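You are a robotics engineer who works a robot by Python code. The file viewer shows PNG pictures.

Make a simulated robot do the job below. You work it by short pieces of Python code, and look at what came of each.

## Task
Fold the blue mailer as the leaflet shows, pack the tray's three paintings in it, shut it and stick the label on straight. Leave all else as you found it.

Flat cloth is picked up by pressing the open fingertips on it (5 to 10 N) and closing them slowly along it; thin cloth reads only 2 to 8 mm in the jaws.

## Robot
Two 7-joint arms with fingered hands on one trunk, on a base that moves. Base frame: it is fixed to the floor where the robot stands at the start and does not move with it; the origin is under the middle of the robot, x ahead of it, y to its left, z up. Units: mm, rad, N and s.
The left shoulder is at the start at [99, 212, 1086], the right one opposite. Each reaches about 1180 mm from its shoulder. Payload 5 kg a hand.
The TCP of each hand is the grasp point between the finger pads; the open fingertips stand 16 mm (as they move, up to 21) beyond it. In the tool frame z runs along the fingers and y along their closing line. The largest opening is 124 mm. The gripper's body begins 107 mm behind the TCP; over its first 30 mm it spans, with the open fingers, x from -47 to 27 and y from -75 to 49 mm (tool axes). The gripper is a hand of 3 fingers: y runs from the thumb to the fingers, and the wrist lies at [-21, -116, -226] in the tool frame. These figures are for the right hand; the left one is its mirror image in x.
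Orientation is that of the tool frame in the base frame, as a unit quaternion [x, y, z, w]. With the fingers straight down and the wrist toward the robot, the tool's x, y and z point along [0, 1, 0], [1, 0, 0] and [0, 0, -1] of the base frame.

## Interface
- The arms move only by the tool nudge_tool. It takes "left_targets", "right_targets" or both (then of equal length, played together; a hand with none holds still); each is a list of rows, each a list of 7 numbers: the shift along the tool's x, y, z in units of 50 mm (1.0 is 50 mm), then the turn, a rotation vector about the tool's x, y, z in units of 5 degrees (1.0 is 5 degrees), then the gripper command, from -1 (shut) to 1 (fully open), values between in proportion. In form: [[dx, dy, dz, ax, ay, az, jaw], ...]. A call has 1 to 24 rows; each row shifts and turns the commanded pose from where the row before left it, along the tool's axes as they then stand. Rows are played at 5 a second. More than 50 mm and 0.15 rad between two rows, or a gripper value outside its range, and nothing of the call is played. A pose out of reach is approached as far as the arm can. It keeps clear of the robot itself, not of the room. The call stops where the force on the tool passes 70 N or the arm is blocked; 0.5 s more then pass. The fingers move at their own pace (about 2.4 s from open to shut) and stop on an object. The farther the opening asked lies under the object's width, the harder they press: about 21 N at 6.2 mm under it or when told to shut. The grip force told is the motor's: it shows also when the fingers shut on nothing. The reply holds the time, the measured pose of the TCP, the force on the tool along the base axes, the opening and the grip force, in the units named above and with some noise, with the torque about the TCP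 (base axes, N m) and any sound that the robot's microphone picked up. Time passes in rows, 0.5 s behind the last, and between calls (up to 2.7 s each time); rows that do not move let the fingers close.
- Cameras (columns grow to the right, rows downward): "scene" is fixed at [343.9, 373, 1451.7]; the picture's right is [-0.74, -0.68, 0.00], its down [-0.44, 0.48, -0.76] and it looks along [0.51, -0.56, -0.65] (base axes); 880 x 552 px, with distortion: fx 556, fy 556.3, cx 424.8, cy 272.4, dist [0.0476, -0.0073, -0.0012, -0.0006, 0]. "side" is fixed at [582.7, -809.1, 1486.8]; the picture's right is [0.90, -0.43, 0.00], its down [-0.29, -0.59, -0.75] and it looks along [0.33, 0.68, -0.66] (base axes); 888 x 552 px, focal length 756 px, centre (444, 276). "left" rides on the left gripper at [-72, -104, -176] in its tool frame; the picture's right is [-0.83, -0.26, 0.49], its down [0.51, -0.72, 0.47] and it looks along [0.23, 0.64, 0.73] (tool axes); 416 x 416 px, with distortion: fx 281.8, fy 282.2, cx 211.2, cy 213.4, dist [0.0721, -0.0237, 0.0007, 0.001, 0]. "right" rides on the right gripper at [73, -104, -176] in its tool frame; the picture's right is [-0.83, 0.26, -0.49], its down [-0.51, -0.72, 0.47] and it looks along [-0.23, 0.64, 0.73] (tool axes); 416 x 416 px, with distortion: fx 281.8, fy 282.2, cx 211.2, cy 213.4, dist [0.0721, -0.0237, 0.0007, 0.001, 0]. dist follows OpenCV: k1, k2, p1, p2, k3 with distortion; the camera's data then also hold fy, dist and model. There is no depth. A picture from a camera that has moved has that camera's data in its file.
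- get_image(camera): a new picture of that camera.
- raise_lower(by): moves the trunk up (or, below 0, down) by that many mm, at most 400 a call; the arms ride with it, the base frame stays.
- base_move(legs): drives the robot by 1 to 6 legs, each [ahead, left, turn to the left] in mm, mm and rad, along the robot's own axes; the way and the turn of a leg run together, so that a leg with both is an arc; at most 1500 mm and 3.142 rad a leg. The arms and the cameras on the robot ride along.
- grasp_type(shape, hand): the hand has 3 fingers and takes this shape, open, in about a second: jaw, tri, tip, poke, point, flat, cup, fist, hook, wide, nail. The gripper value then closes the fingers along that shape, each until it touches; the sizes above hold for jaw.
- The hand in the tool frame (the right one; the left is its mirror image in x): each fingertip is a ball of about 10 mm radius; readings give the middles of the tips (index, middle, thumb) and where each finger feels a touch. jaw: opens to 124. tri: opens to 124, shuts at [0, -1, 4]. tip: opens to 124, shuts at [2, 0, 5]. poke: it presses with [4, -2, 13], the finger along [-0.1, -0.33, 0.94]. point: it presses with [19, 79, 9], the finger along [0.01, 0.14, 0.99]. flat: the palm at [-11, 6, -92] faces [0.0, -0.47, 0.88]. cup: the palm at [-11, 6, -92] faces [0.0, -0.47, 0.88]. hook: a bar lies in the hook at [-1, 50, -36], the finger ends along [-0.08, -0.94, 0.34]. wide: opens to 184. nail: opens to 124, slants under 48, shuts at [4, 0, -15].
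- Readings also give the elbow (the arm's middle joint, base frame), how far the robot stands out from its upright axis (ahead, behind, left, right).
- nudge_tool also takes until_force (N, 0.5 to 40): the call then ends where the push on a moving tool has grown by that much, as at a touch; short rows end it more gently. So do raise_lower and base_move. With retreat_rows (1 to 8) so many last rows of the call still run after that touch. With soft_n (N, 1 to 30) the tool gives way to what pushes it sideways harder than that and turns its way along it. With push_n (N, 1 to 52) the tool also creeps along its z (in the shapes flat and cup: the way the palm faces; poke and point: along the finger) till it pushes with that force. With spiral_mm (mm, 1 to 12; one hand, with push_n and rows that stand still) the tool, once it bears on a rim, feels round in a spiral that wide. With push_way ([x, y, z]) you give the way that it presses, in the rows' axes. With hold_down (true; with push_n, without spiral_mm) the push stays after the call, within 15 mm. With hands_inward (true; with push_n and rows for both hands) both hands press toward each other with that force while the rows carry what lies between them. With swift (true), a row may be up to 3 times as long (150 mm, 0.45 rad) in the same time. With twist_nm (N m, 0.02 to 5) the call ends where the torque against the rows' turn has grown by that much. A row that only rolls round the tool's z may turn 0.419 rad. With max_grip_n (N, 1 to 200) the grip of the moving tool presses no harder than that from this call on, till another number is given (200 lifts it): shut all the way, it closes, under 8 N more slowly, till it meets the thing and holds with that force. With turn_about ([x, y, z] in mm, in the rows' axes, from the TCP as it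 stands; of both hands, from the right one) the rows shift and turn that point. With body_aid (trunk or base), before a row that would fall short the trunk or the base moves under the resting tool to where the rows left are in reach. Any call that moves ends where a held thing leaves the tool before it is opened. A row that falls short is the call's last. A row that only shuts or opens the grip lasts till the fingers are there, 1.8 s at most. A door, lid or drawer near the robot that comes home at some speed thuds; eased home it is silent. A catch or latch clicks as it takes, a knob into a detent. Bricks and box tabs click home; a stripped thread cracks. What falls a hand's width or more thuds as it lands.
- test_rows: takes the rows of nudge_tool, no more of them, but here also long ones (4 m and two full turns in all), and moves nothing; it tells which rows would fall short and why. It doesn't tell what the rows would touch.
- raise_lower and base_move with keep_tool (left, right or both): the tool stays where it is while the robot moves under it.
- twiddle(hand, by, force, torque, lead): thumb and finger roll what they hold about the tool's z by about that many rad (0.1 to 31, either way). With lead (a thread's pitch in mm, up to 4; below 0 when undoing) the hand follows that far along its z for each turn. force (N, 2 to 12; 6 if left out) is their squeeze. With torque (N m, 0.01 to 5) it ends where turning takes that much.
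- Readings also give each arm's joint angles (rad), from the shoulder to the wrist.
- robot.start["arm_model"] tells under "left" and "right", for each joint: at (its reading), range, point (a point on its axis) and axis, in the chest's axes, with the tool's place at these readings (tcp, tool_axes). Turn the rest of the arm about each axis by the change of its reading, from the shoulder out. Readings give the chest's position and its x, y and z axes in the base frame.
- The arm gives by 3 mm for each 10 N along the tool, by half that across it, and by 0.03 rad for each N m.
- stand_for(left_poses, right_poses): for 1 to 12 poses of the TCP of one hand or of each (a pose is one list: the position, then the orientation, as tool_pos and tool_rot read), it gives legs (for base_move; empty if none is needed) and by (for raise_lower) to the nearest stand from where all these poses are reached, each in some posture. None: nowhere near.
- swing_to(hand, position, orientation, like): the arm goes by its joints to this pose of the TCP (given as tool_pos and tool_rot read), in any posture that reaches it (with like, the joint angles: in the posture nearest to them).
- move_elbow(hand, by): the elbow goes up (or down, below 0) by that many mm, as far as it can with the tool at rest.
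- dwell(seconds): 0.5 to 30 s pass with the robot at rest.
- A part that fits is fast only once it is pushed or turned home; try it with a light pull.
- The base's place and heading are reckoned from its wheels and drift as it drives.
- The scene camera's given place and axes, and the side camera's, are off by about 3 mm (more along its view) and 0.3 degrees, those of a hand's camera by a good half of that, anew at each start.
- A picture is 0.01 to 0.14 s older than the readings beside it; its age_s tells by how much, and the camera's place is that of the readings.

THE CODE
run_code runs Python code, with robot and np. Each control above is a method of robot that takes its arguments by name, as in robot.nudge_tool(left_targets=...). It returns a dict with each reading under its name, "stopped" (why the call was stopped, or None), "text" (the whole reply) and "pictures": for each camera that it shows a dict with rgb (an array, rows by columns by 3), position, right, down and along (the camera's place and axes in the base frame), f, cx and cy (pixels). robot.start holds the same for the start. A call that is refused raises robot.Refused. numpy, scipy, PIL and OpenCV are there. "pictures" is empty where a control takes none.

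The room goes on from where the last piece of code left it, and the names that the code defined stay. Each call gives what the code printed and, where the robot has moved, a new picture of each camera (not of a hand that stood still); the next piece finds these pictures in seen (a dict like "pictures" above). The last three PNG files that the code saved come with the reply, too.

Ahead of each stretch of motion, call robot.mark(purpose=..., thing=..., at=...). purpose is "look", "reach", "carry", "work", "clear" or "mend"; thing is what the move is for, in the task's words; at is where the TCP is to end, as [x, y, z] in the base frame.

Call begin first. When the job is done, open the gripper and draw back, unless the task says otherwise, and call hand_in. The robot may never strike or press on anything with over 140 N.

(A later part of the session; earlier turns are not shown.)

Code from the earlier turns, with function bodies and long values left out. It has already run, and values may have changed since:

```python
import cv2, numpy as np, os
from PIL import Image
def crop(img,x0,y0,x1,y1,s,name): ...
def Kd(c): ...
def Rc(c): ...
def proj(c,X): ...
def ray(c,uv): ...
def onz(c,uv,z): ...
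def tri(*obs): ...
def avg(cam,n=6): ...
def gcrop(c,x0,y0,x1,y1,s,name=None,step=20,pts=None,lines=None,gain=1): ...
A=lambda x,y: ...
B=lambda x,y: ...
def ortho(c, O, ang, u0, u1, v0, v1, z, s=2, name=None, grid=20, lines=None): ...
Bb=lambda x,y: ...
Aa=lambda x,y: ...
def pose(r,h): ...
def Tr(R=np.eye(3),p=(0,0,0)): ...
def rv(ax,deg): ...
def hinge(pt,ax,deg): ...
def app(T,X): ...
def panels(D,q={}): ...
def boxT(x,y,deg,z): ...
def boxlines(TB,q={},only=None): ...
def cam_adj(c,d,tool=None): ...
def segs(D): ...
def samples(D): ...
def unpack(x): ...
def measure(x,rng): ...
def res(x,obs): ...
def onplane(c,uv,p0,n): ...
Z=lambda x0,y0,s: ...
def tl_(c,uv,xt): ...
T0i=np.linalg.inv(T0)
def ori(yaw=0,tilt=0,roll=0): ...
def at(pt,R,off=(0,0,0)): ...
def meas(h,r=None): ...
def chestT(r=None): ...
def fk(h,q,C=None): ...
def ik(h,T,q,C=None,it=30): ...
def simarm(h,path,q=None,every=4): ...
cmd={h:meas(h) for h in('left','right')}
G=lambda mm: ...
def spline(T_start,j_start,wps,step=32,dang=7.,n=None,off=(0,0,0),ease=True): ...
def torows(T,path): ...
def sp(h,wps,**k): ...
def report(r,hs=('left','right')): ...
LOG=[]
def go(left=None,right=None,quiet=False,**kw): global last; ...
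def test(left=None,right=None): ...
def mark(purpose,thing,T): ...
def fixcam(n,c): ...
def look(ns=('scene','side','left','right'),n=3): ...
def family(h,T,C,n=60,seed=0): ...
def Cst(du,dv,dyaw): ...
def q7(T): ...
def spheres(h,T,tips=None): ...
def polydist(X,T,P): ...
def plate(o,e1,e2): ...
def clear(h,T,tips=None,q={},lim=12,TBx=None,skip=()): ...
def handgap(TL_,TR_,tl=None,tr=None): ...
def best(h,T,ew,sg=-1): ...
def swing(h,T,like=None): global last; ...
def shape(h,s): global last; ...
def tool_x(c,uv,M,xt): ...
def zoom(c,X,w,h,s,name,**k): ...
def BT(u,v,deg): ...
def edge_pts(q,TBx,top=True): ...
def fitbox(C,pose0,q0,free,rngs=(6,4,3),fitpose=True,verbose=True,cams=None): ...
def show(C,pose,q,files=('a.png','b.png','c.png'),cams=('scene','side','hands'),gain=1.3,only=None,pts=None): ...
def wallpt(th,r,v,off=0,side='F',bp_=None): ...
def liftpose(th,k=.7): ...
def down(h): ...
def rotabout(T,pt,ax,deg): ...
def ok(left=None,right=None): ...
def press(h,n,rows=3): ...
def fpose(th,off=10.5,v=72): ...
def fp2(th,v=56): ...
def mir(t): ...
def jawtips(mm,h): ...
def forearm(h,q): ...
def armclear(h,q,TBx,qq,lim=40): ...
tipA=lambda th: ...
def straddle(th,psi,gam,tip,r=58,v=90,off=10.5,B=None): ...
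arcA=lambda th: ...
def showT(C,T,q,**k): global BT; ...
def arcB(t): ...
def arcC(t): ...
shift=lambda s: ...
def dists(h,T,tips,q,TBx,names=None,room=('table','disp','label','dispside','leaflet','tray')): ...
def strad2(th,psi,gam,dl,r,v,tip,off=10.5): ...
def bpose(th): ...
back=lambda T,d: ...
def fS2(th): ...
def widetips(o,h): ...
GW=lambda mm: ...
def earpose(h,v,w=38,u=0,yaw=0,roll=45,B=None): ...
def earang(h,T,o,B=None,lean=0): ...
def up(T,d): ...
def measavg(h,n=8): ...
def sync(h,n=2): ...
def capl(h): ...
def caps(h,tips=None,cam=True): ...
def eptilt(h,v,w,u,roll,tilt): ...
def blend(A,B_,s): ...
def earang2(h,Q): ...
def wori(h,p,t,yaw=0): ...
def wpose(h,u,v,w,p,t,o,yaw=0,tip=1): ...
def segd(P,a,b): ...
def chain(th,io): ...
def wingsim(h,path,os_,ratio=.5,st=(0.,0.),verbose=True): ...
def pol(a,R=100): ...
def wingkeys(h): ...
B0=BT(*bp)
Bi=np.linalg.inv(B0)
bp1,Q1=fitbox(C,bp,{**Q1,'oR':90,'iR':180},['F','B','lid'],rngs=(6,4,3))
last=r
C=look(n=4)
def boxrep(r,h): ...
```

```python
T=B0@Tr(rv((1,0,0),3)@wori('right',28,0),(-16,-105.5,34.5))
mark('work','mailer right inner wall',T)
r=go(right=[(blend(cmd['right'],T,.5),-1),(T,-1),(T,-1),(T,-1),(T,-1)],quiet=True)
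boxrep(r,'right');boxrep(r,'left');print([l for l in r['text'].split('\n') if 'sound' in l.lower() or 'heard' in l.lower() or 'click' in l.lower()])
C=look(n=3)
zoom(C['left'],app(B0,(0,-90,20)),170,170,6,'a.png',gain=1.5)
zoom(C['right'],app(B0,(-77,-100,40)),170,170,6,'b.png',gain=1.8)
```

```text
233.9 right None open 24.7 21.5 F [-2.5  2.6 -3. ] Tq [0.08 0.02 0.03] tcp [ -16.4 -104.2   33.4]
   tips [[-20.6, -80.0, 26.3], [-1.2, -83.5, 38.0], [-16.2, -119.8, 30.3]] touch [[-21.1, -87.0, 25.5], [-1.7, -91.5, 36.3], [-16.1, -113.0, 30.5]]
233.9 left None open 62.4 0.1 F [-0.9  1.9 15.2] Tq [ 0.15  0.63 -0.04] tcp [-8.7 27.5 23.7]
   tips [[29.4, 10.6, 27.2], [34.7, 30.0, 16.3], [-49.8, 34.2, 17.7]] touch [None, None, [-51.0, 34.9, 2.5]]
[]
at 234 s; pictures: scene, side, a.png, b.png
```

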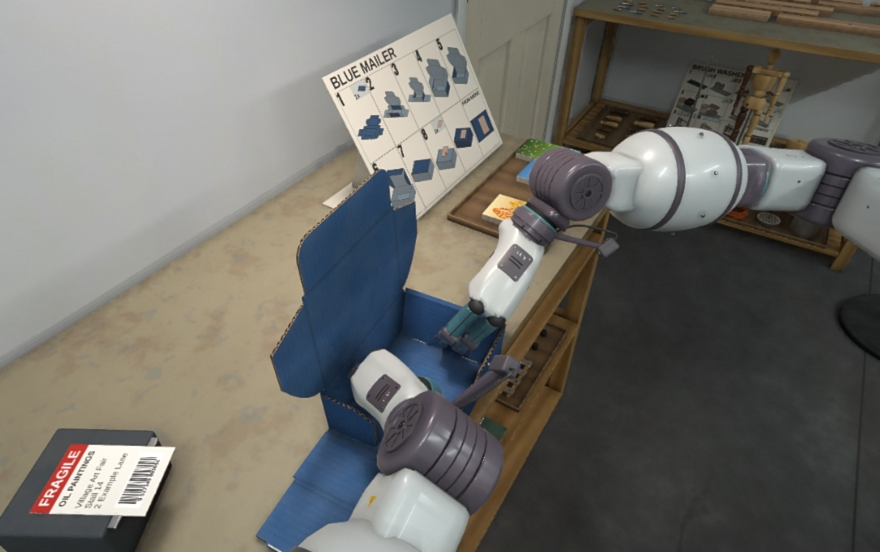

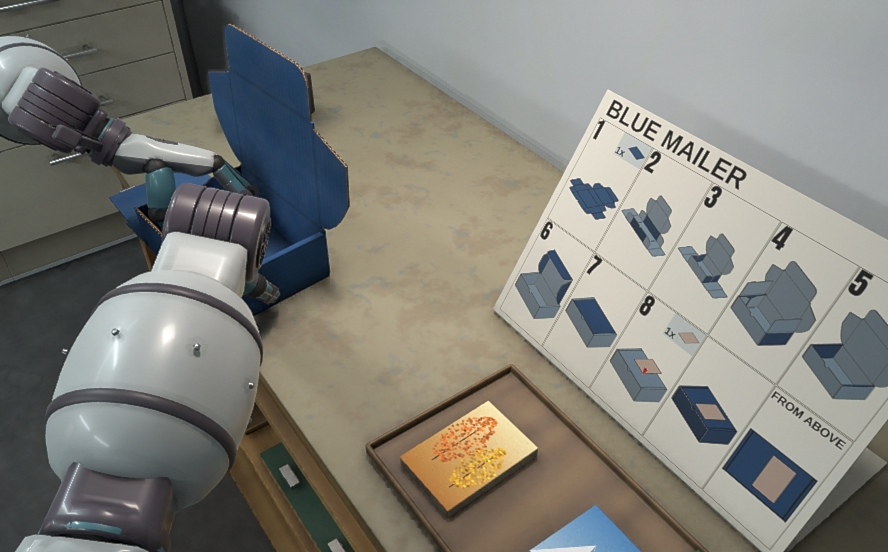

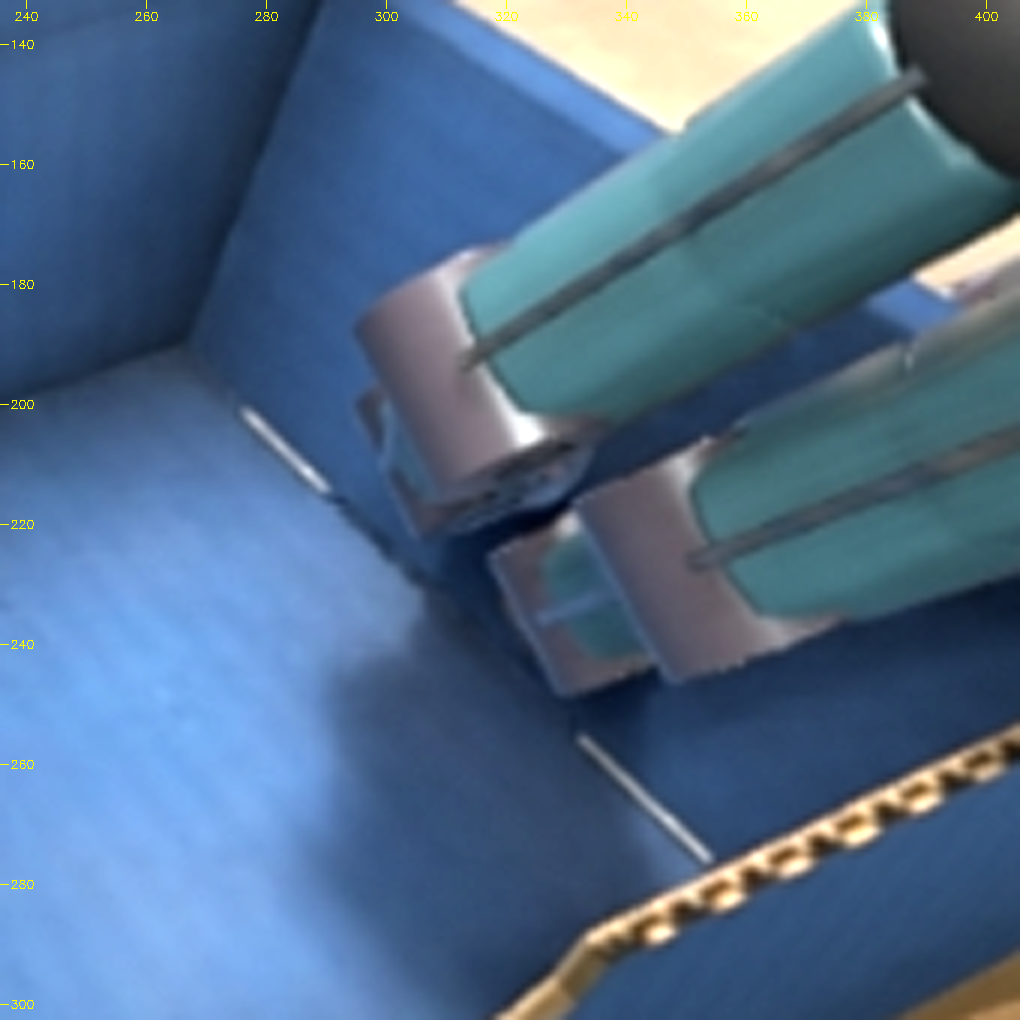

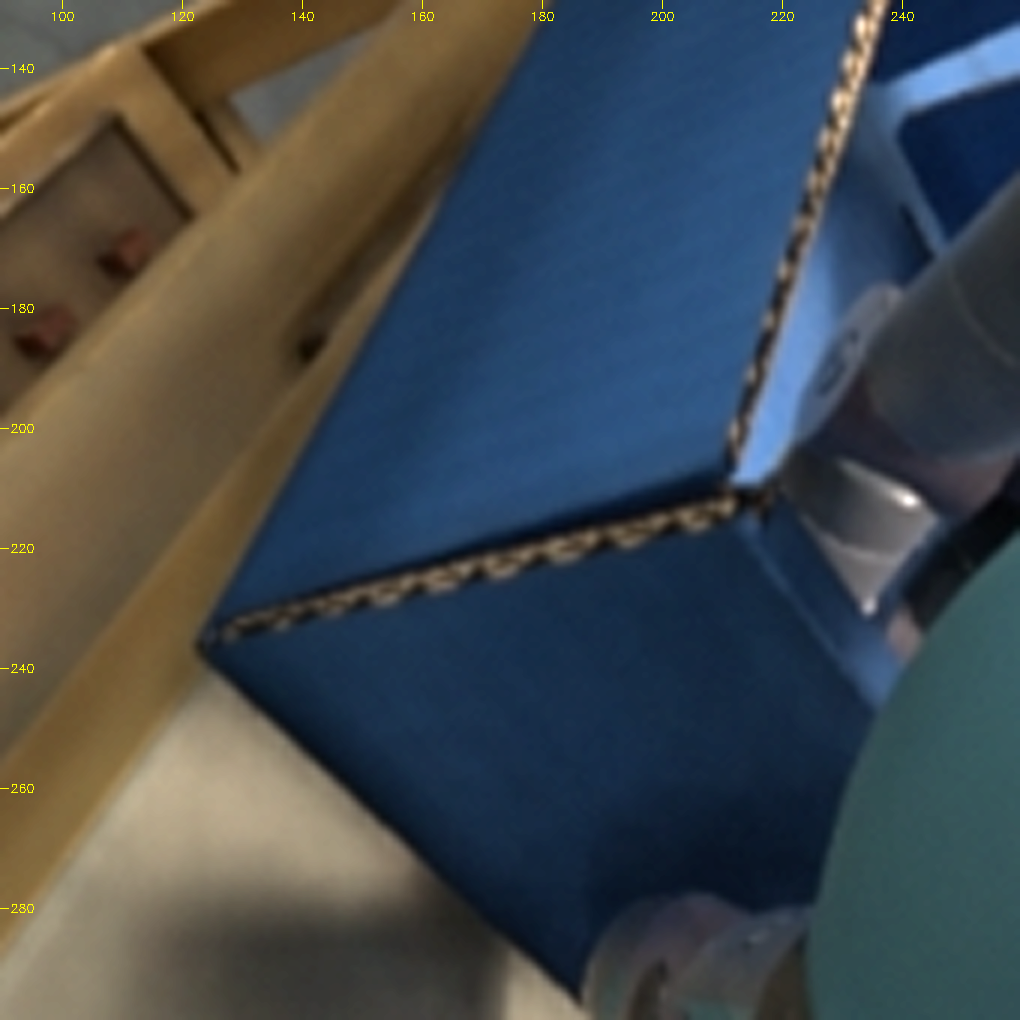

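```python
for r in LOG:
    for h in('left','right'):
        if r.get(h+'_grip_force',0)>1.5:
            print(r['time'],h,r[h+'_shape'],'open',r[h+'_grip_width'],'grip',r[h+'_grip_force'],'tips',r[h+'_fingertips'],'touch',r.get(h+'_touch'),r['stopped'])
print(set(k for r in LOG for k in r.keys()))
```

```text
9.3 right jaw open 6.6 grip 13.0 tips [[8.1, 12.1, 5.1], [-14.9, 13.0, 3.7], [0.6, -10.5, 3.2]] touch None None
28.6 left nail open 50.1 grip 12.8 tips [[-3.2, 33.8, -13.4], [12.2, -3.6, -56.2], [-2.9, -34.1, -15.4]] touch None None
52.3 right jaw open 4.6 grip 5.0 tips [[7.8, 5.7, 2.6], [-15.0, 9.5, 3.7], [-1.8, -8.4, 2.1]] touch [[10.9, 6.4, 12.0], None, [3.4, -9.5, 12.1]] None
118.8 left jaw open 30.2 grip 2.5 tips [[-8.2, 22.6, 5.6], [16.0, 23.2, 5.3], [0.2, -24.8, 2.8]] touch None None
122.5 left jaw open 0.0 grip 9.4 tips [[-8.4, 8.2, 4.6], [16.2, 7.2, 4.8], [-0.1, -10.9, 3.8]] touch [[-9.1, 0.7, 4.1], [15.4, -0.2, 3.8], [0.2, -3.1, 3.7]] None
125.0 left jaw open 0.0 grip 8.9 tips [[-8.4, 8.2, 4.6], [16.2, 7.2, 4.8], [-0.1, -10.9, 3.8]] touch [[-8.4, 0.5, 4.0], [15.9, -0.3, 5.4], [-0.4, -3.1, 3.6]] None
127.2 left jaw open 0.0 grip 9.1 tips [[-9.0, 7.8, 5.2], [16.4, 6.0, 5.2], [-0.9, -11.1, 3.0]] touch [[-9.3, 1.1, 3.5], [15.4, -0.7, 4.2], [-0.2, -3.1, 3.2]] None
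129.9 left jaw open 0.0 grip 9.1 tips [[-9.0, 7.8, 5.2], [15.7, 6.5, 4.3], [-0.9, -11.1, 3.0]] touch [[-9.3, 0.8, 4.0], [15.0, -1.2, 5.1], [-0.2, -3.0, 4.5]] None
133.0 left jaw open 0.0 grip 9.0 tips [[-7.8, 8.4, 3.8], [14.8, 5.6, 5.1], [-0.9, -11.1, 3.0]] touch [[-7.5, 0.3, 4.0], [14.4, -0.3, 4.1], [-1.5, -3.4, 3.8]] None
134.0 left jaw open 0.0 grip 9.0 tips [[-7.8, 8.4, 3.8], [15.6, 6.3, 4.7], [-0.9, -11.1, 3.0]] touch [[-7.9, 1.2, 3.0], [14.9, -0.7, 4.9], [0.0, -3.2, 4.3]] None
135.3 left jaw open 0.0 grip 8.9 tips [[-7.8, 8.4, 3.8], [15.6, 6.3, 4.7], [-0.9, -11.1, 3.0]] touch [[-7.7, 1.5, 3.7], [16.3, -0.8, 5.0], [0.4, -2.4, 3.7]] None
162.7 left wide open 105.5 grip 5.0 tips [[-8.5, 58.2, 6.6], [14.9, 64.4, 3.5], [-0.3, -60.8, 3.1]] touch [[-6.4, 50.9, 9.4], [18.7, 57.8, 7.6], [2.6, -53.8, 9.2]] None
162.7 right wide open 97.8 grip 4.9 tips [[7.4, 54.9, 5.1], [-16.6, 62.3, 5.1], [-1.1, -56.1, 3.3]] touch [[6.3, 48.0, 9.9], [-17.8, 55.1, 8.7], [-2.8, -49.5, 8.7]] None
177.2 right wide open 122.4 grip 20.7 tips [[8.4, 61.8, 5.6], [-16.2, 68.1, 3.3], [-0.2, -57.9, 3.9]] touch [[11.4, 54.0, 8.4], None, [3.6, -49.0, 6.7]] None
189.7 right wide open 95.2 grip 4.8 tips [[6.9, 53.2, 6.3], [-15.2, 51.8, 5.6], [0.1, -57.1, 3.8]] touch [[13.0, 48.4, 9.9], None, [6.1, -52.4, 8.8]] None
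206.7 left wide open 72.4 grip 5.3 tips [[-9.0, 45.0, 5.4], [15.8, 35.2, 4.2], [0.8, -50.4, 4.2]] touch [[-12.6, 40.2, 10.2], None, [-4.1, -44.2, 10.8]] None
231.5 right wide open 27.8 grip 16.6 tips [[7.9, 24.6, 4.4], [-14.8, 21.3, 3.2], [1.3, -17.5, 2.3]] touch [[9.0, 17.8, 6.3], [-15.0, 14.0, 6.2], [1.2, -8.7, 1.7]] None
232.7 right wide open 25.0 grip 20.9 tips [[7.7, 23.8, 5.3], [-15.6, 20.2, 3.9], [0.8, -15.7, 2.2]] touch [[8.8, 17.1, 6.5], [-13.6, 14.0, 6.2], [0.4, -8.2, 1.5]] None
233.9 right wide open 24.7 grip 21.5 tips [[7.7, 23.8, 5.3], [-15.0, 21.0, 4.0], [0.8, -15.7, 2.2]] touch [[8.3, 16.8, 5.5], [-14.0, 12.9, 5.0], [0.8, -8.9, 2.3]] None
{'time', 'left_tool_pos', 'stopped in row 5 (right hand)', 'left_grip_width', 'stopped in row 7 (right hand)', 'right_joint angles', 'right_grip_force', 'left_mean force', 'left_grip_force', 'left_wrist_torque', 'right_ft_force', 'right_fingertips', 'left_joint angles', 'left_shape', 'chest axes', 'right_tool_rot', 'stands out', 'right_elbow', 'chest position', 'stopped in row 8 (right hand)', 'left_tool_rot', "right joints allow a turn about the tool's z of", 'right_wrist_torque', 'pictures', 'left_elbow', 'stopped in row 7 (left hand)', 'trunk travel left (down, up)', 'right_mean force', 'robot x, y, heading', 'right_grip_width', 'left_fingertips', "left joints allow a turn about the tool's z of", 'left_touch', 'left_ft_force', 'left_still pressing with', 'right_touch', 'stopped in row 11 (left hand)', 'text', 'right_tool_pos', 'stopped', 'right_shape', 'stopped in row 6 (right hand)', 'right_still pressing with'}
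at 234 s; pictures: none, as the robot has not moved
```

```python
Qn=dict(Q1);Qn['iR']=166
qR=np.array(last['right_joint angles'])
for p,t,w in((20,0,22),(14,-3,21),(8,-3,20),(0,0,20)):
    T=B0@Tr(wori('right',p,t),(-12,-105.5,w));tp=widetips(34,'right')
    print(p,t,[app(Bi@T,x).round(1).tolist() for x in tp],clear('right',T,tp,Qn,TBx=B0,lim=15),handgap(meas('left'),T,last['left_fingertips'],tp),ok(right=sp('right',[(T,GW(34))])))
```

```text
20 0 [[-18.9, -78.5, 14.7], [4.7, -78.5, 22.8], [-11.0, -132.5, 19.2]] {'floor': ('i3', 3.2), 'eFR': ('i3', 14.3), 'eBR': ('m3', 12.9), 'oR': ('t3', 11.0), 'iR': ('i3', -2.2), 'table': ('i3', 5.2)} ('i3', 'm2', 58) True
14 -3 [[-19.3, -78.8, 13.1], [5.1, -78.8, 18.7], [-11.6, -132.6, 19.5]] {'floor': ('i3', 1.6), 'eFR': ('i3', 14.1), 'eBR': ('m3', 12.5), 'oR': ('t3', 11.1), 'iR': ('i3', -2.9), 'table': ('i3', 3.6)} ('i3', 'm2', 53) True
8 -3 [[-20.1, -78.8, 12.9], [4.7, -78.8, 15.9], [-11.8, -132.6, 18.4]] {'floor': ('i3', 1.4), 'eFR': ('i3', 14.1), 'eBR': ('m3', 12.5), 'oR': ('t3', 11.1), 'iR': ('i3', -2.9), 'table': ('i3', 3.4)} ('i3', 'm1', 50) True
0 0 [[-21.0, -78.5, 15.5], [4.0, -78.5, 15.0], [-12.0, -132.5, 17.0]] {'floor': ('m3', 3.5), 'eFR': ('i3', 14.4), 'eBR': ('m3', 12.9), 'oR': ('t3', 11.0), 'iR': ('m3', -2.1), 'table': ('m3', 5.5)} ('i3', 'm1', 50) True
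at 234 s; pictures: scene, side
```

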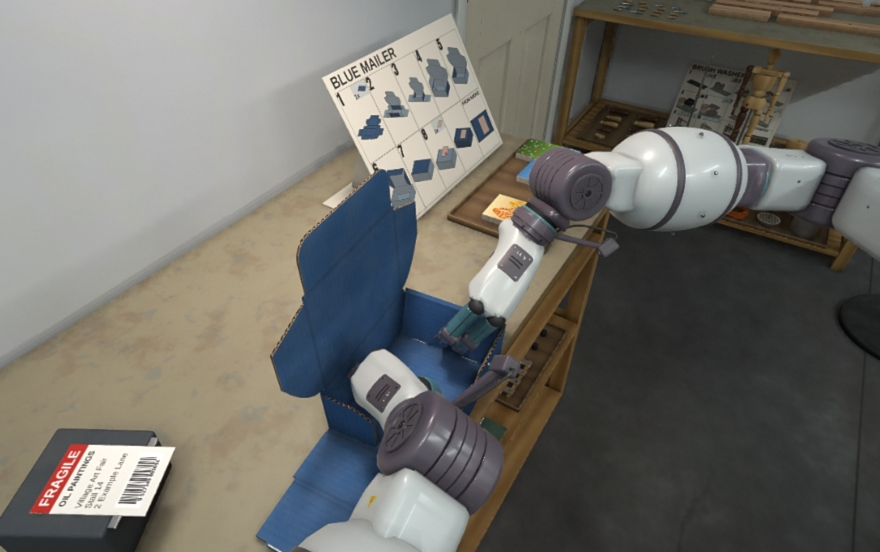

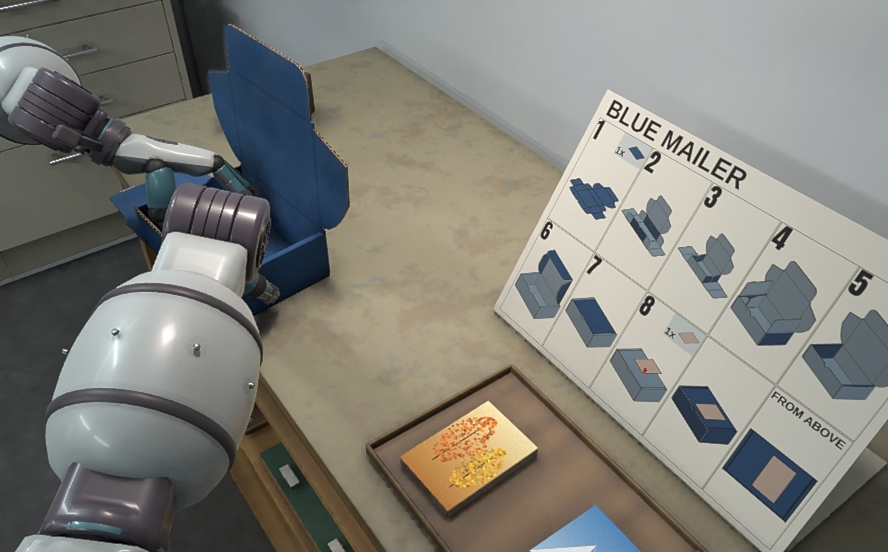

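```python
T=B0@Tr(wori('right',10,0),(-12,-105.5,23))
mark('work','mailer right inner wall',T)
P=[(cmd['right'],GW(34))]+spline(cmd['right'],GW(34),[(T,GW(34))],dang=6)+[(T,-1)]*7
r=go(right=P,quiet=True)
def heard(r): print('EXTRA',[l for l in r['text'].split('\n') if not any(l.startswith(k) for k in('left_','right_','time','trunk tr','robot x','stands','chest'))])
boxrep(r,'right');boxrep(r,'left');heard(r)
C=look(n=3)
zoom(C['left'],app(B0,(0,-90,20)),170,170,6,'a.png',gain=1.5)
zoom(C['scene'],app(B0,(0,-60,30)),200,170,5,'b.png',gain=1.3)
```

```text
239.7 right None open 23.9 21.0 F [-0.  -4.1 -0.2] Tq [ 0.06 -0.02  0.02] tcp [ -12.  -106.6   22.2]
   tips [[-19.3, -81.7, 16.5], [5.0, -82.7, 20.6], [-12.4, -119.3, 18.7]] touch [[-20.6, -88.7, 13.9], [3.7, -89.9, 19.8], [-12.8, -111.6, 20.4]]
239.7 left None open 62.4 0.0 F [ 1.   2.8 15.4] Tq [ 0.18  0.68 -0.09] tcp [-8.7 27.9 23.5]
   tips [[29.4, 11.0, 27.0], [34.7, 30.4, 16.2], [-49.4, 33.5, 16.2]] touch [None, None, [-51.4, 33.8, 3.0]]
EXTRA ["right joints allow a turn about the tool's z of: [3.316, -2.443]"]
at 240 s; pictures: scene, right, side, a.png, b.png
```

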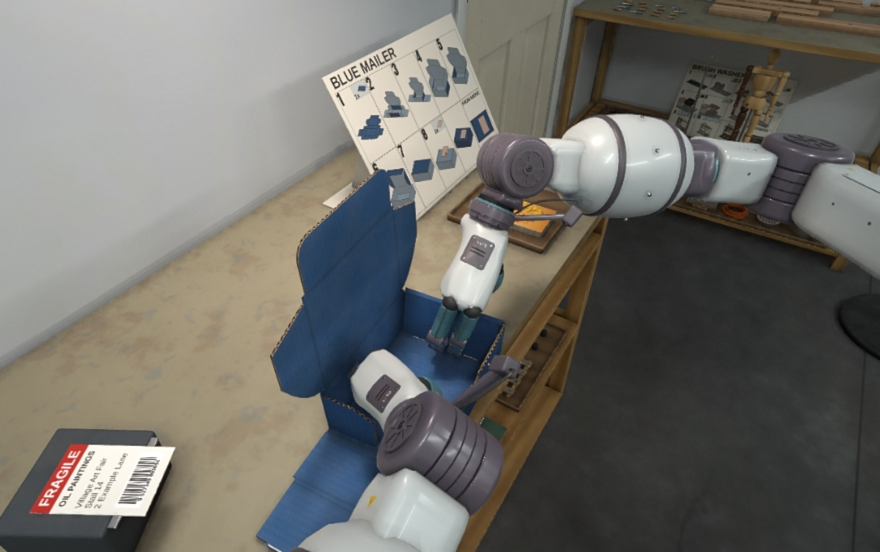

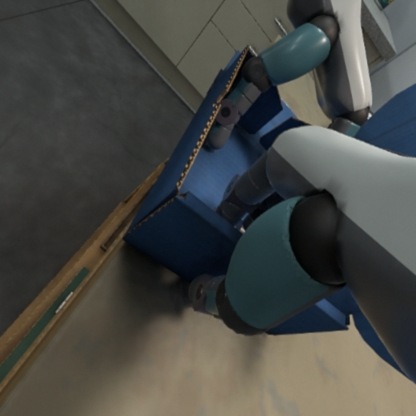

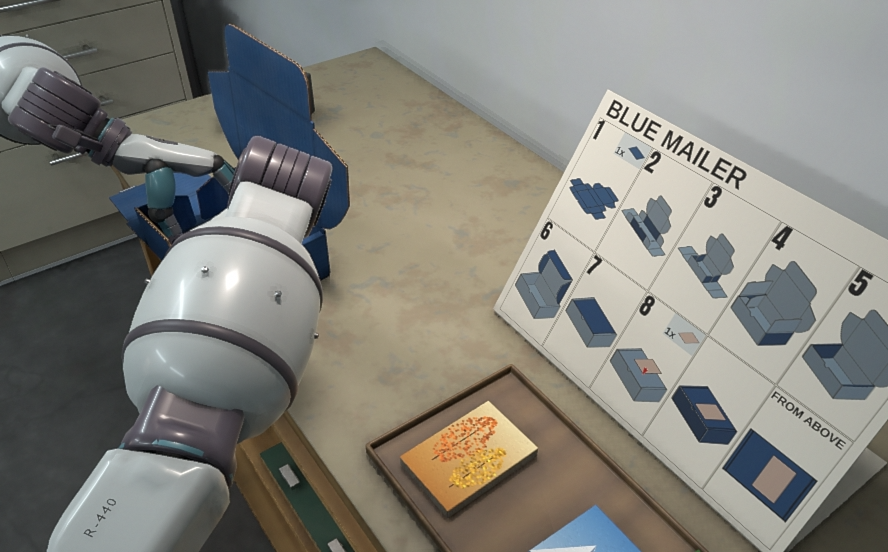

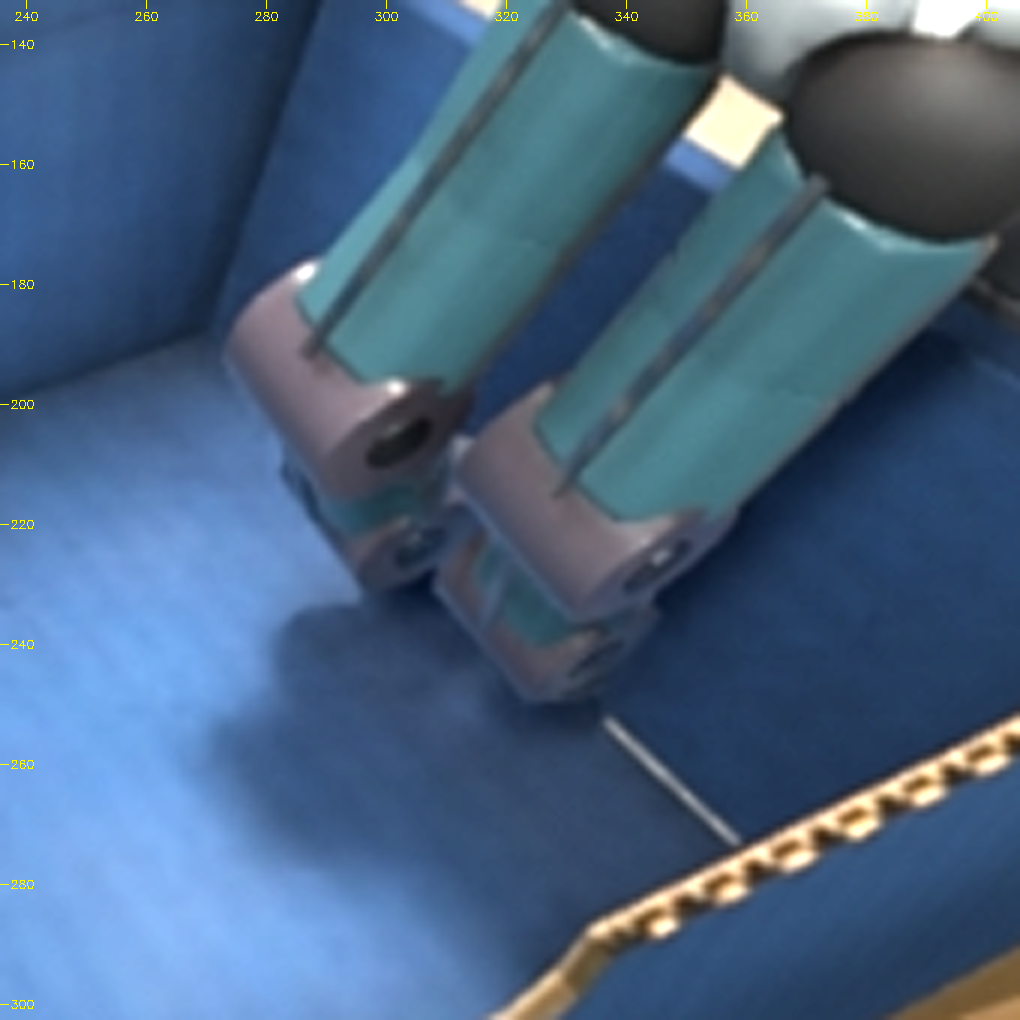

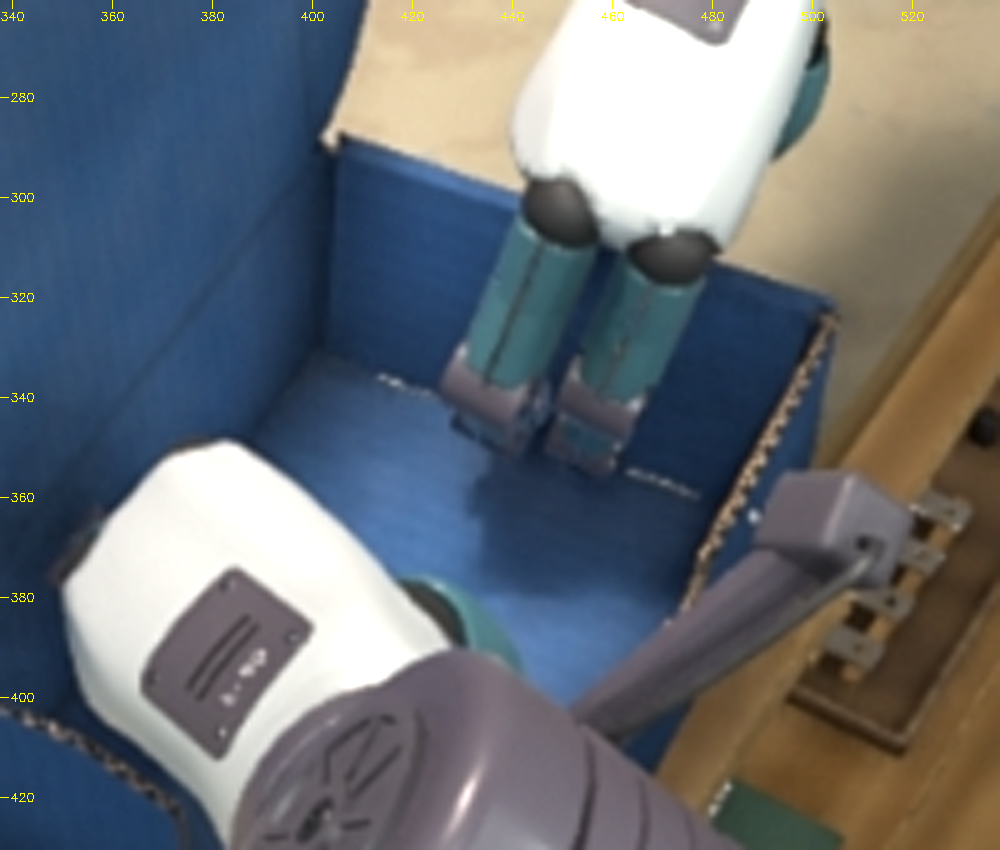

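```python
T=B0@Tr(wori('right',10,0),(-12,-119.5,23.5))
mark('work','mailer right inner wall',T)
c0=cmd['right'].copy()
r=go(right=[(blend(c0,T,s),-1) for s in(.25,.5,.75,1,1,1)],quiet=True,until_force=19)
boxrep(r,'right');boxrep(r,'left');heard(r)
C=look(n=3)
zoom(C['left'],app(B0,(0,-90,20)),170,170,6,'a.png',gain=1.5)
zoom(C['scene'],app(B0,(0,-60,30)),200,170,5,'b.png',gain=1.3)
```

```text
241.3 right None open 23.3 21.0 F [-1.3  6.   0.4] Tq [ 0.1  -0.03  0.01] tcp [ -12.  -116.9   22.2]
   tips [[-19.8, -91.8, 17.2], [4.4, -92.8, 21.5], [-12.4, -125.0, 21.0]] touch [[-19.3, -98.2, 15.8], [4.7, -100.0, 19.8], [-12.7, -117.0, 21.3]]
241.3 left None open 62.2 0.0 F [ 0.6 -3.1 15. ] Tq [-0.06  0.46  0.09] tcp [-7.5 25.1 23.4]
   tips [[30.6, 8.3, 27.3], [35.9, 28.9, 15.4], [-47.6, 28.3, 17.6]] touch [None, [35.0, 27.8, 3.7], [-50.9, 29.3, 2.3]]
EXTRA ["right joints allow a turn about the tool's z of: [3.316, -2.443]"]
at 241 s; pictures: scene, right, side, a.png, b.png
```

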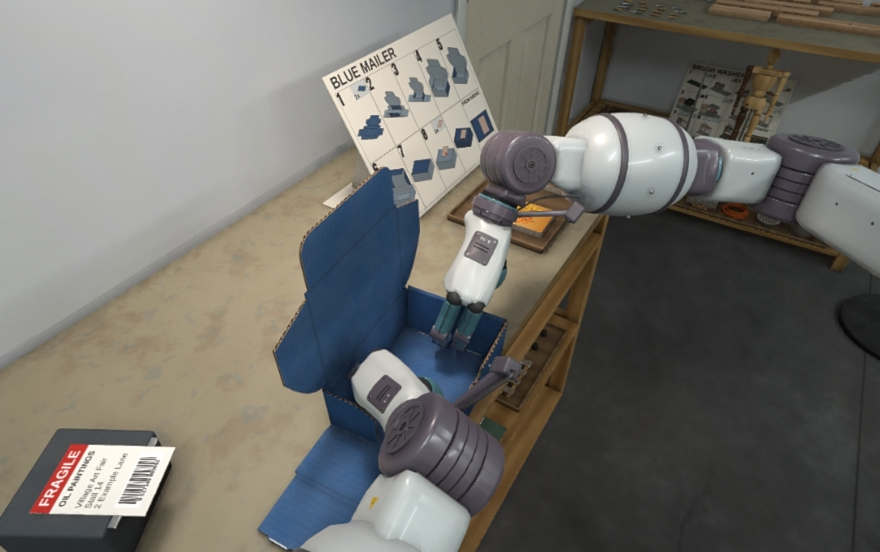

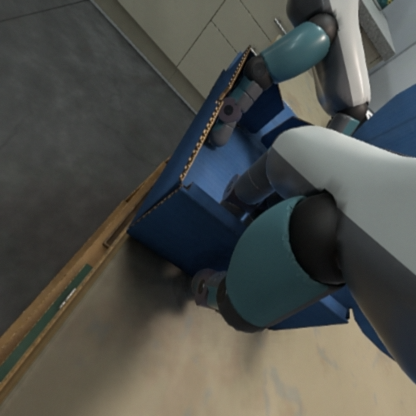

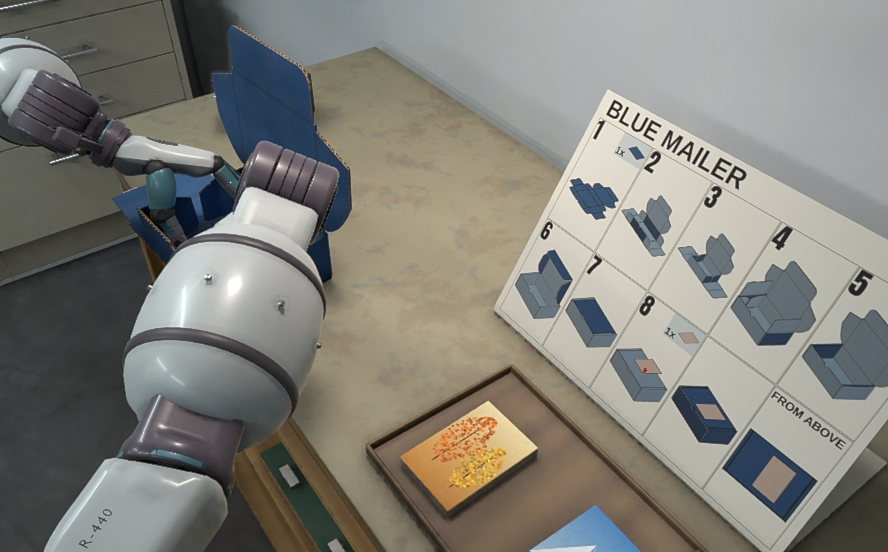

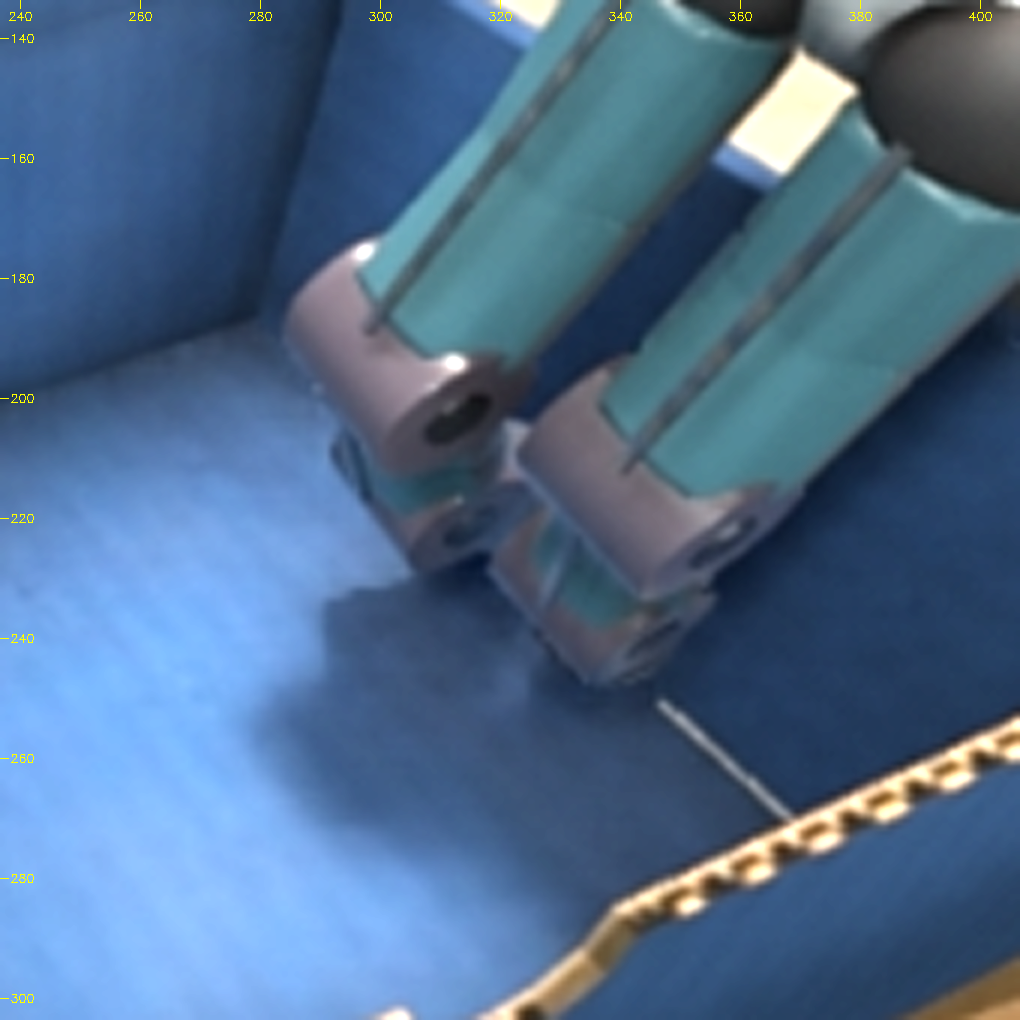

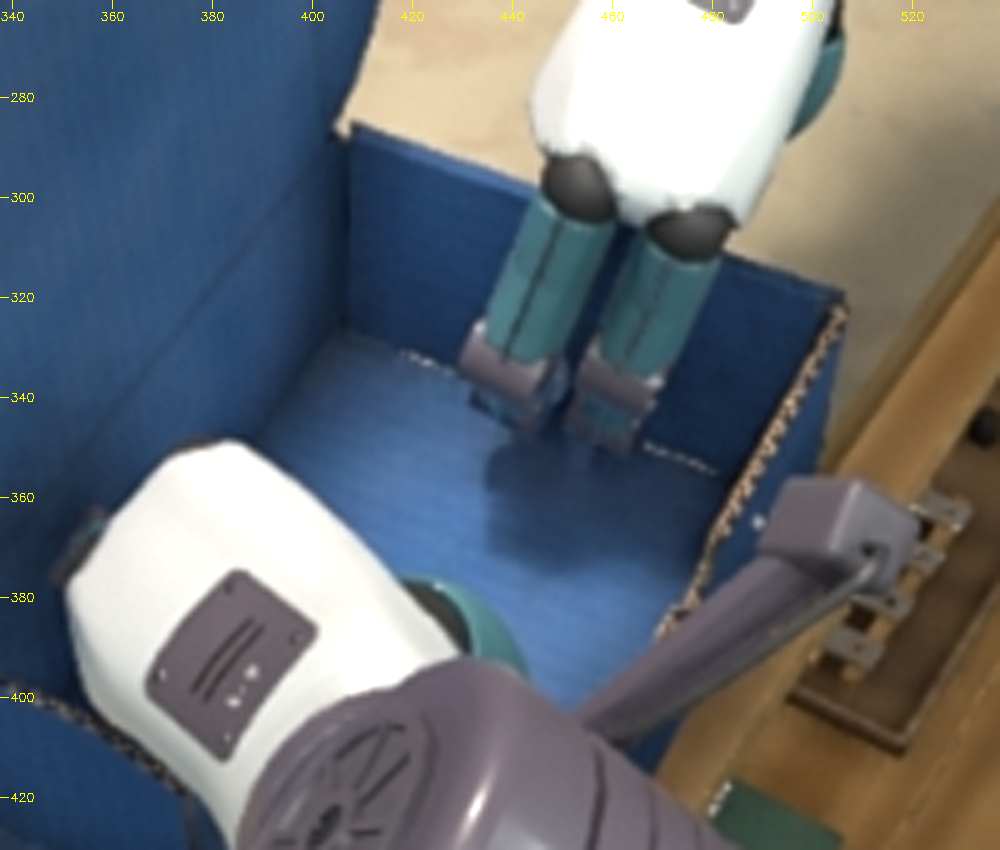

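```python
mark('work','mailer floor (hold down)',cmd['left'])
r=press('left',27,rows=3)
T=B0@Tr(wori('right',10,0),(-12,-132,23.5))
mark('work','mailer right inner wall',T)
c0=cmd['right'].copy()
r=go(right=[(blend(c0,T,s),-1) for s in(.25,.5,.75,1,1,1)],quiet=True,until_force=16)
boxrep(r,'right');boxrep(r,'left');heard(r)
C=look(n=3)
zoom(C['left'],app(B0,(0,-90,20)),170,170,6,'a.png',gain=1.5)
zoom(C['scene'],app(B0,(0,-60,30)),200,170,5,'b.png',gain=1.3)
```

```text
t 242.4 stopped: None ["left joints allow a turn about the tool's z of: [0.873, -1.571]"]
  left tcp [-111.   101.4   22.7] off [0. 0. 0.] 0.0deg F [ 1.  -3.5 26.2] open 62.6 0.1 elbow [-307.  675.  109.] q [1.607, 0.941, -1.11, 2.353, 0.611, -1.185, 1.625]
     tips [[-71.3, 88.7, 26.7], [-68.4, 109.4, 16.4], [-152.2, 100.8, 17.5]] {'left_mean force': [1.16, -2.5, 23.61], 'left_still pressing with': 27, 'left_touch': [None, [19.8, 38.6, 15.2], [4.7, -44.9, 14.9]], "left joints allow a turn about the tool's z of": [0.873, -1.571]}
244.5 right None open 17.7 20.8 F [-0.2 15.3 -0.2] Tq [ 0.04 -0.01  0.03] tcp [ -13.6 -126.1   22.7]
   tips [[-21.8, -101.0, 16.6], [2.7, -101.7, 21.0], [-14.0, -126.0, 24.1]] touch [[-21.7, -108.6, 14.9], [1.5, -108.5, 20.3], [-14.7, -118.2, 23.4]]
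244.5 left None open 62.5 0.0 F [ 1.2 -7.5 26.7] Tq [-0.06  0.66  0.18] tcp [-8.7 25.1 21.9]
   tips [[29.5, 8.4, 25.8], [34.2, 27.9, 13.8], [-48.7, 28.7, 14.8]] touch [None, [34.3, 28.0, 1.5], [-50.9, 29.2, 1.6]]
EXTRA ["right joints allow a turn about the tool's z of: [3.316, -2.443]"]
at 245 s; pictures: scene, right, side, a.png, b.png
```

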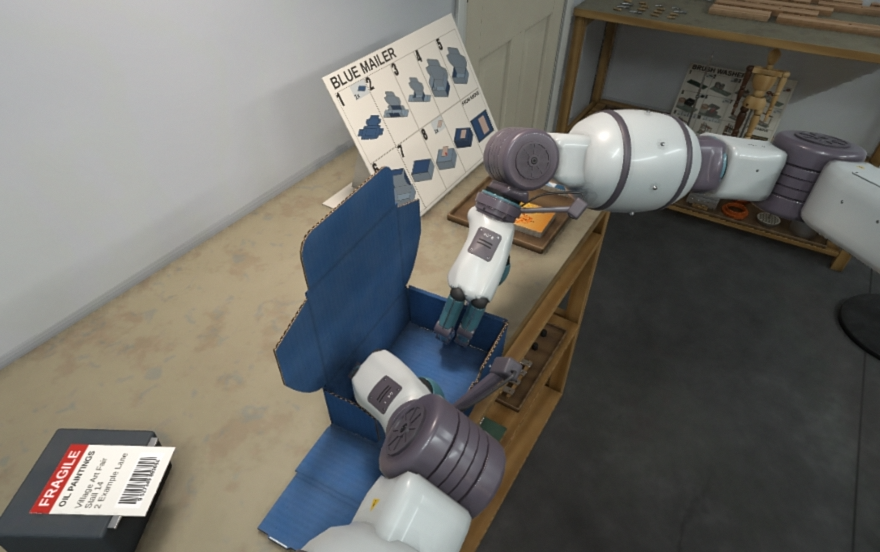

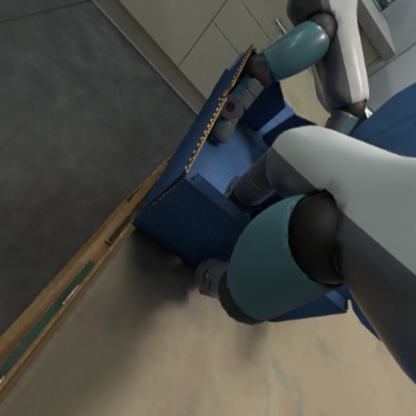

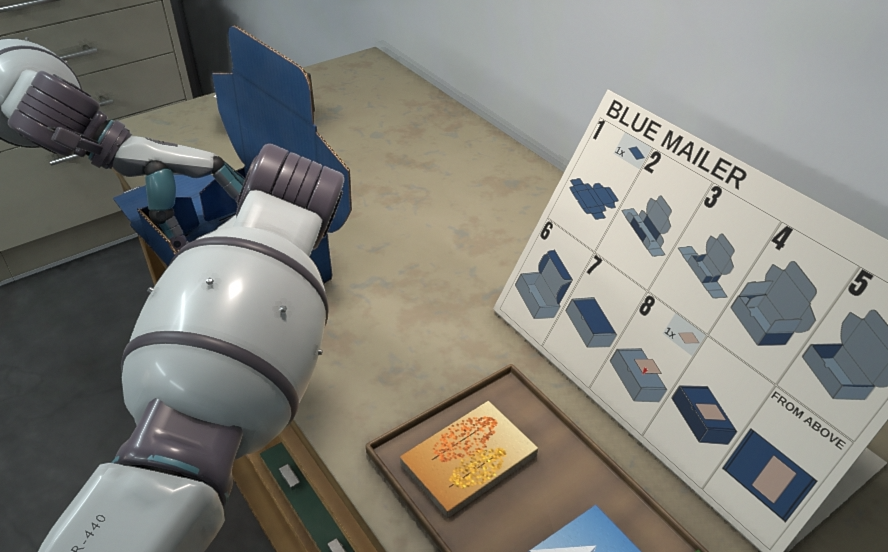

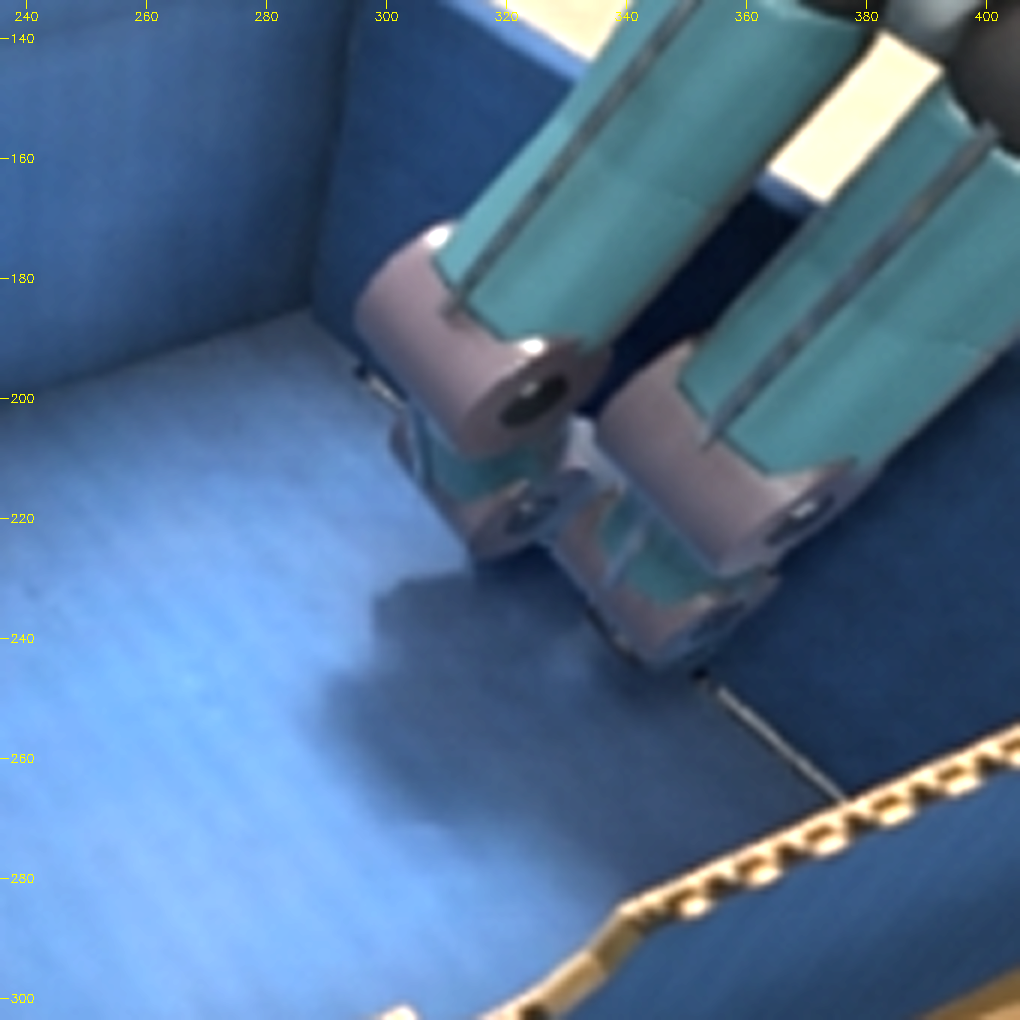

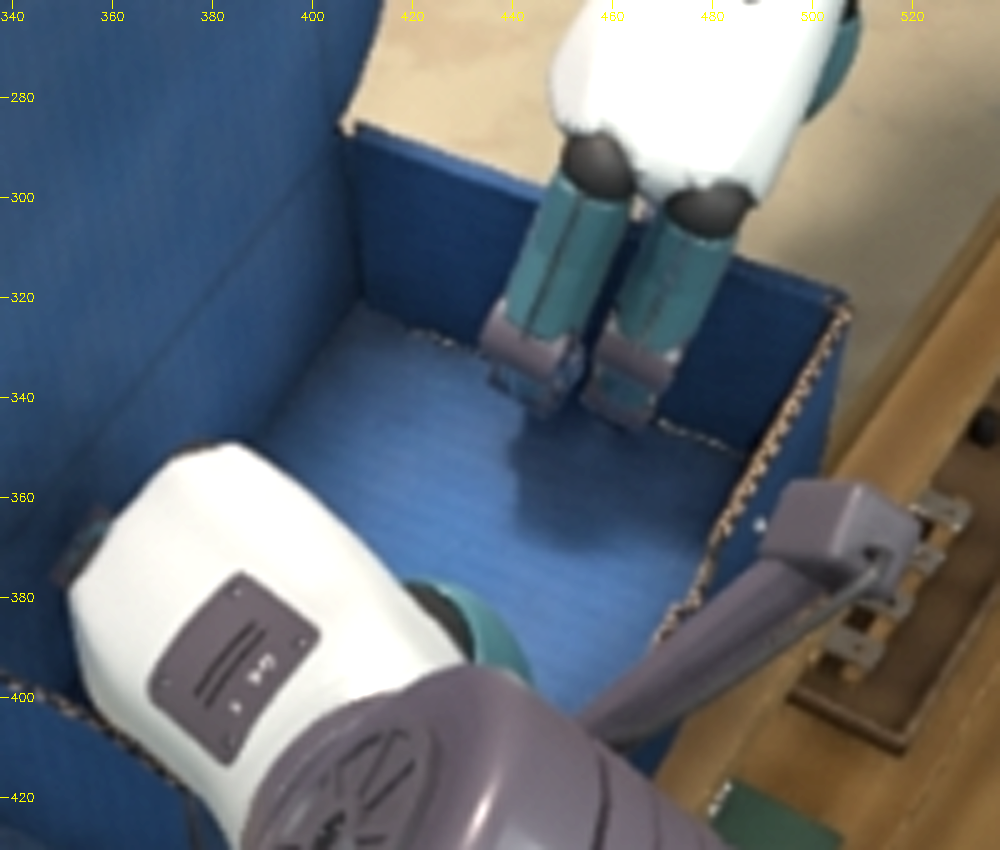

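```python
print(LOG[-1]['text']);print(LOG[-2]['text'][:600])
zoom(C['left'],app(B0,(-35,-108,0)),70,70,14,'a.png',gain=2.5)
zoom(C['scene'],app(B0,(0,-108,10)),110,80,9,'b.png',gain=2)
zoom(C['right'],app(B0,(-77,-110,40)),170,170,6,'c.png',gain=1.8)
```

```text
time: 244.5
left_tool_pos: [655.4, 49.0, 842.9]
left_tool_rot: [0.656, 0.704, -0.142, 0.232]
left_ft_force: [3.2, -6.9, 26.7]
left_mean force: [2.48, -7.97, 26.71]
left_still pressing with: 27
left_wrist_torque: [-0.24, 0.62, 0.18]
left_grip_width: 62.5
left_grip_force: 0.0
left_shape: wide
left_fingertips: [[-8.1, 40.7, 5.3], [15.3, 40.6, 5.3], [-1.6, -40.6, 4.3]]
left_touch: [-, [21.7, 39.4, 15.7], [5.1, -44.2, 15.3]]
left_joint angles: [1.606, 0.939, -1.108, 2.353, 0.609, -1.185, 1.63]
left_elbow: [361.8, 578.3, 930.0]
right_tool_pos: [692.1, -97.8, 843.7]
right_tool_rot: [-0.139, 0.986, 0.012, 0.087]
right_ft_force: [-4.4, 14.7, -0.2]
right_mean force: [-4.95, 15.77, -0.08]
right_wrist_torque: [0.04, 0.0, 0.03]
right_grip_width: 17.7
right_grip_force: 20.8
right_shape: wide
right_fingertips: [[9.1, 25.1, 4.6], [-15.8, 24.4, 4.5], [0.1, 0.1, -1.4]]
right_touch: [[9.3, 17.5, 6.3], [-14.5, 17.6, 5.0], [0.9, 7.9, -0.9]]
right_joint angles: [1.915, 0.855, -1.241, 1.855, 1.845, -1.206, -1.0]
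right_elbow: [428.4, -551.3, 1002.7]
right joints allow a turn about the tool's z of: [3.316, -2.443]
trunk travel left (down, up): [-277.0, 286.0]
robot x, y, heading: [3.1, -0.1, -0.001]
stands out: [770.0, 298.0, 666.0, 640.0]
chest position: [80.0, 0.6, 1100.3]
chest axes: [[0.8095, -0.0003, -0.5871], [0.0, 1.0, -0.0005], [0.5871, 0.0004, 0.8095]]
time: 242.4
left_tool_pos: [656.9, 49.4, 842.7]
left_tool_rot: [0.658, 0.703, -0.139, 0.231]
left_ft_force: [1.6, -3.3, 26.2]
left_mean force: [1.16, -2.5, 23.61]
left_still pressing with: 27
left_wrist_torque: [-0.17, 0.52, 0.15]
left_grip_width: 62.6
left_grip_force: 0.1
left_shape: wide
left_fingertips: [[-8.1, 40.7, 5.3], [15.1, 40.9, 3.6], [-2.9, -41.4, 2.5]]
left_touch: [-, [19.8, 38.6, 15.2], [4.7, -44.9, 14.9]]
left_joint angles: [1.607, 0.941, -1.11, 2.353, 0.611, -1.185, 1.625]
left_elbow: [365.6, 580.7, 929.4]
right_tool_pos: [691.0, -89.6, 842.7]
right_tool_rot: [-0.137, 0.987, 0.0
at 245 s; pictures: a.png, b.png, c.png
```

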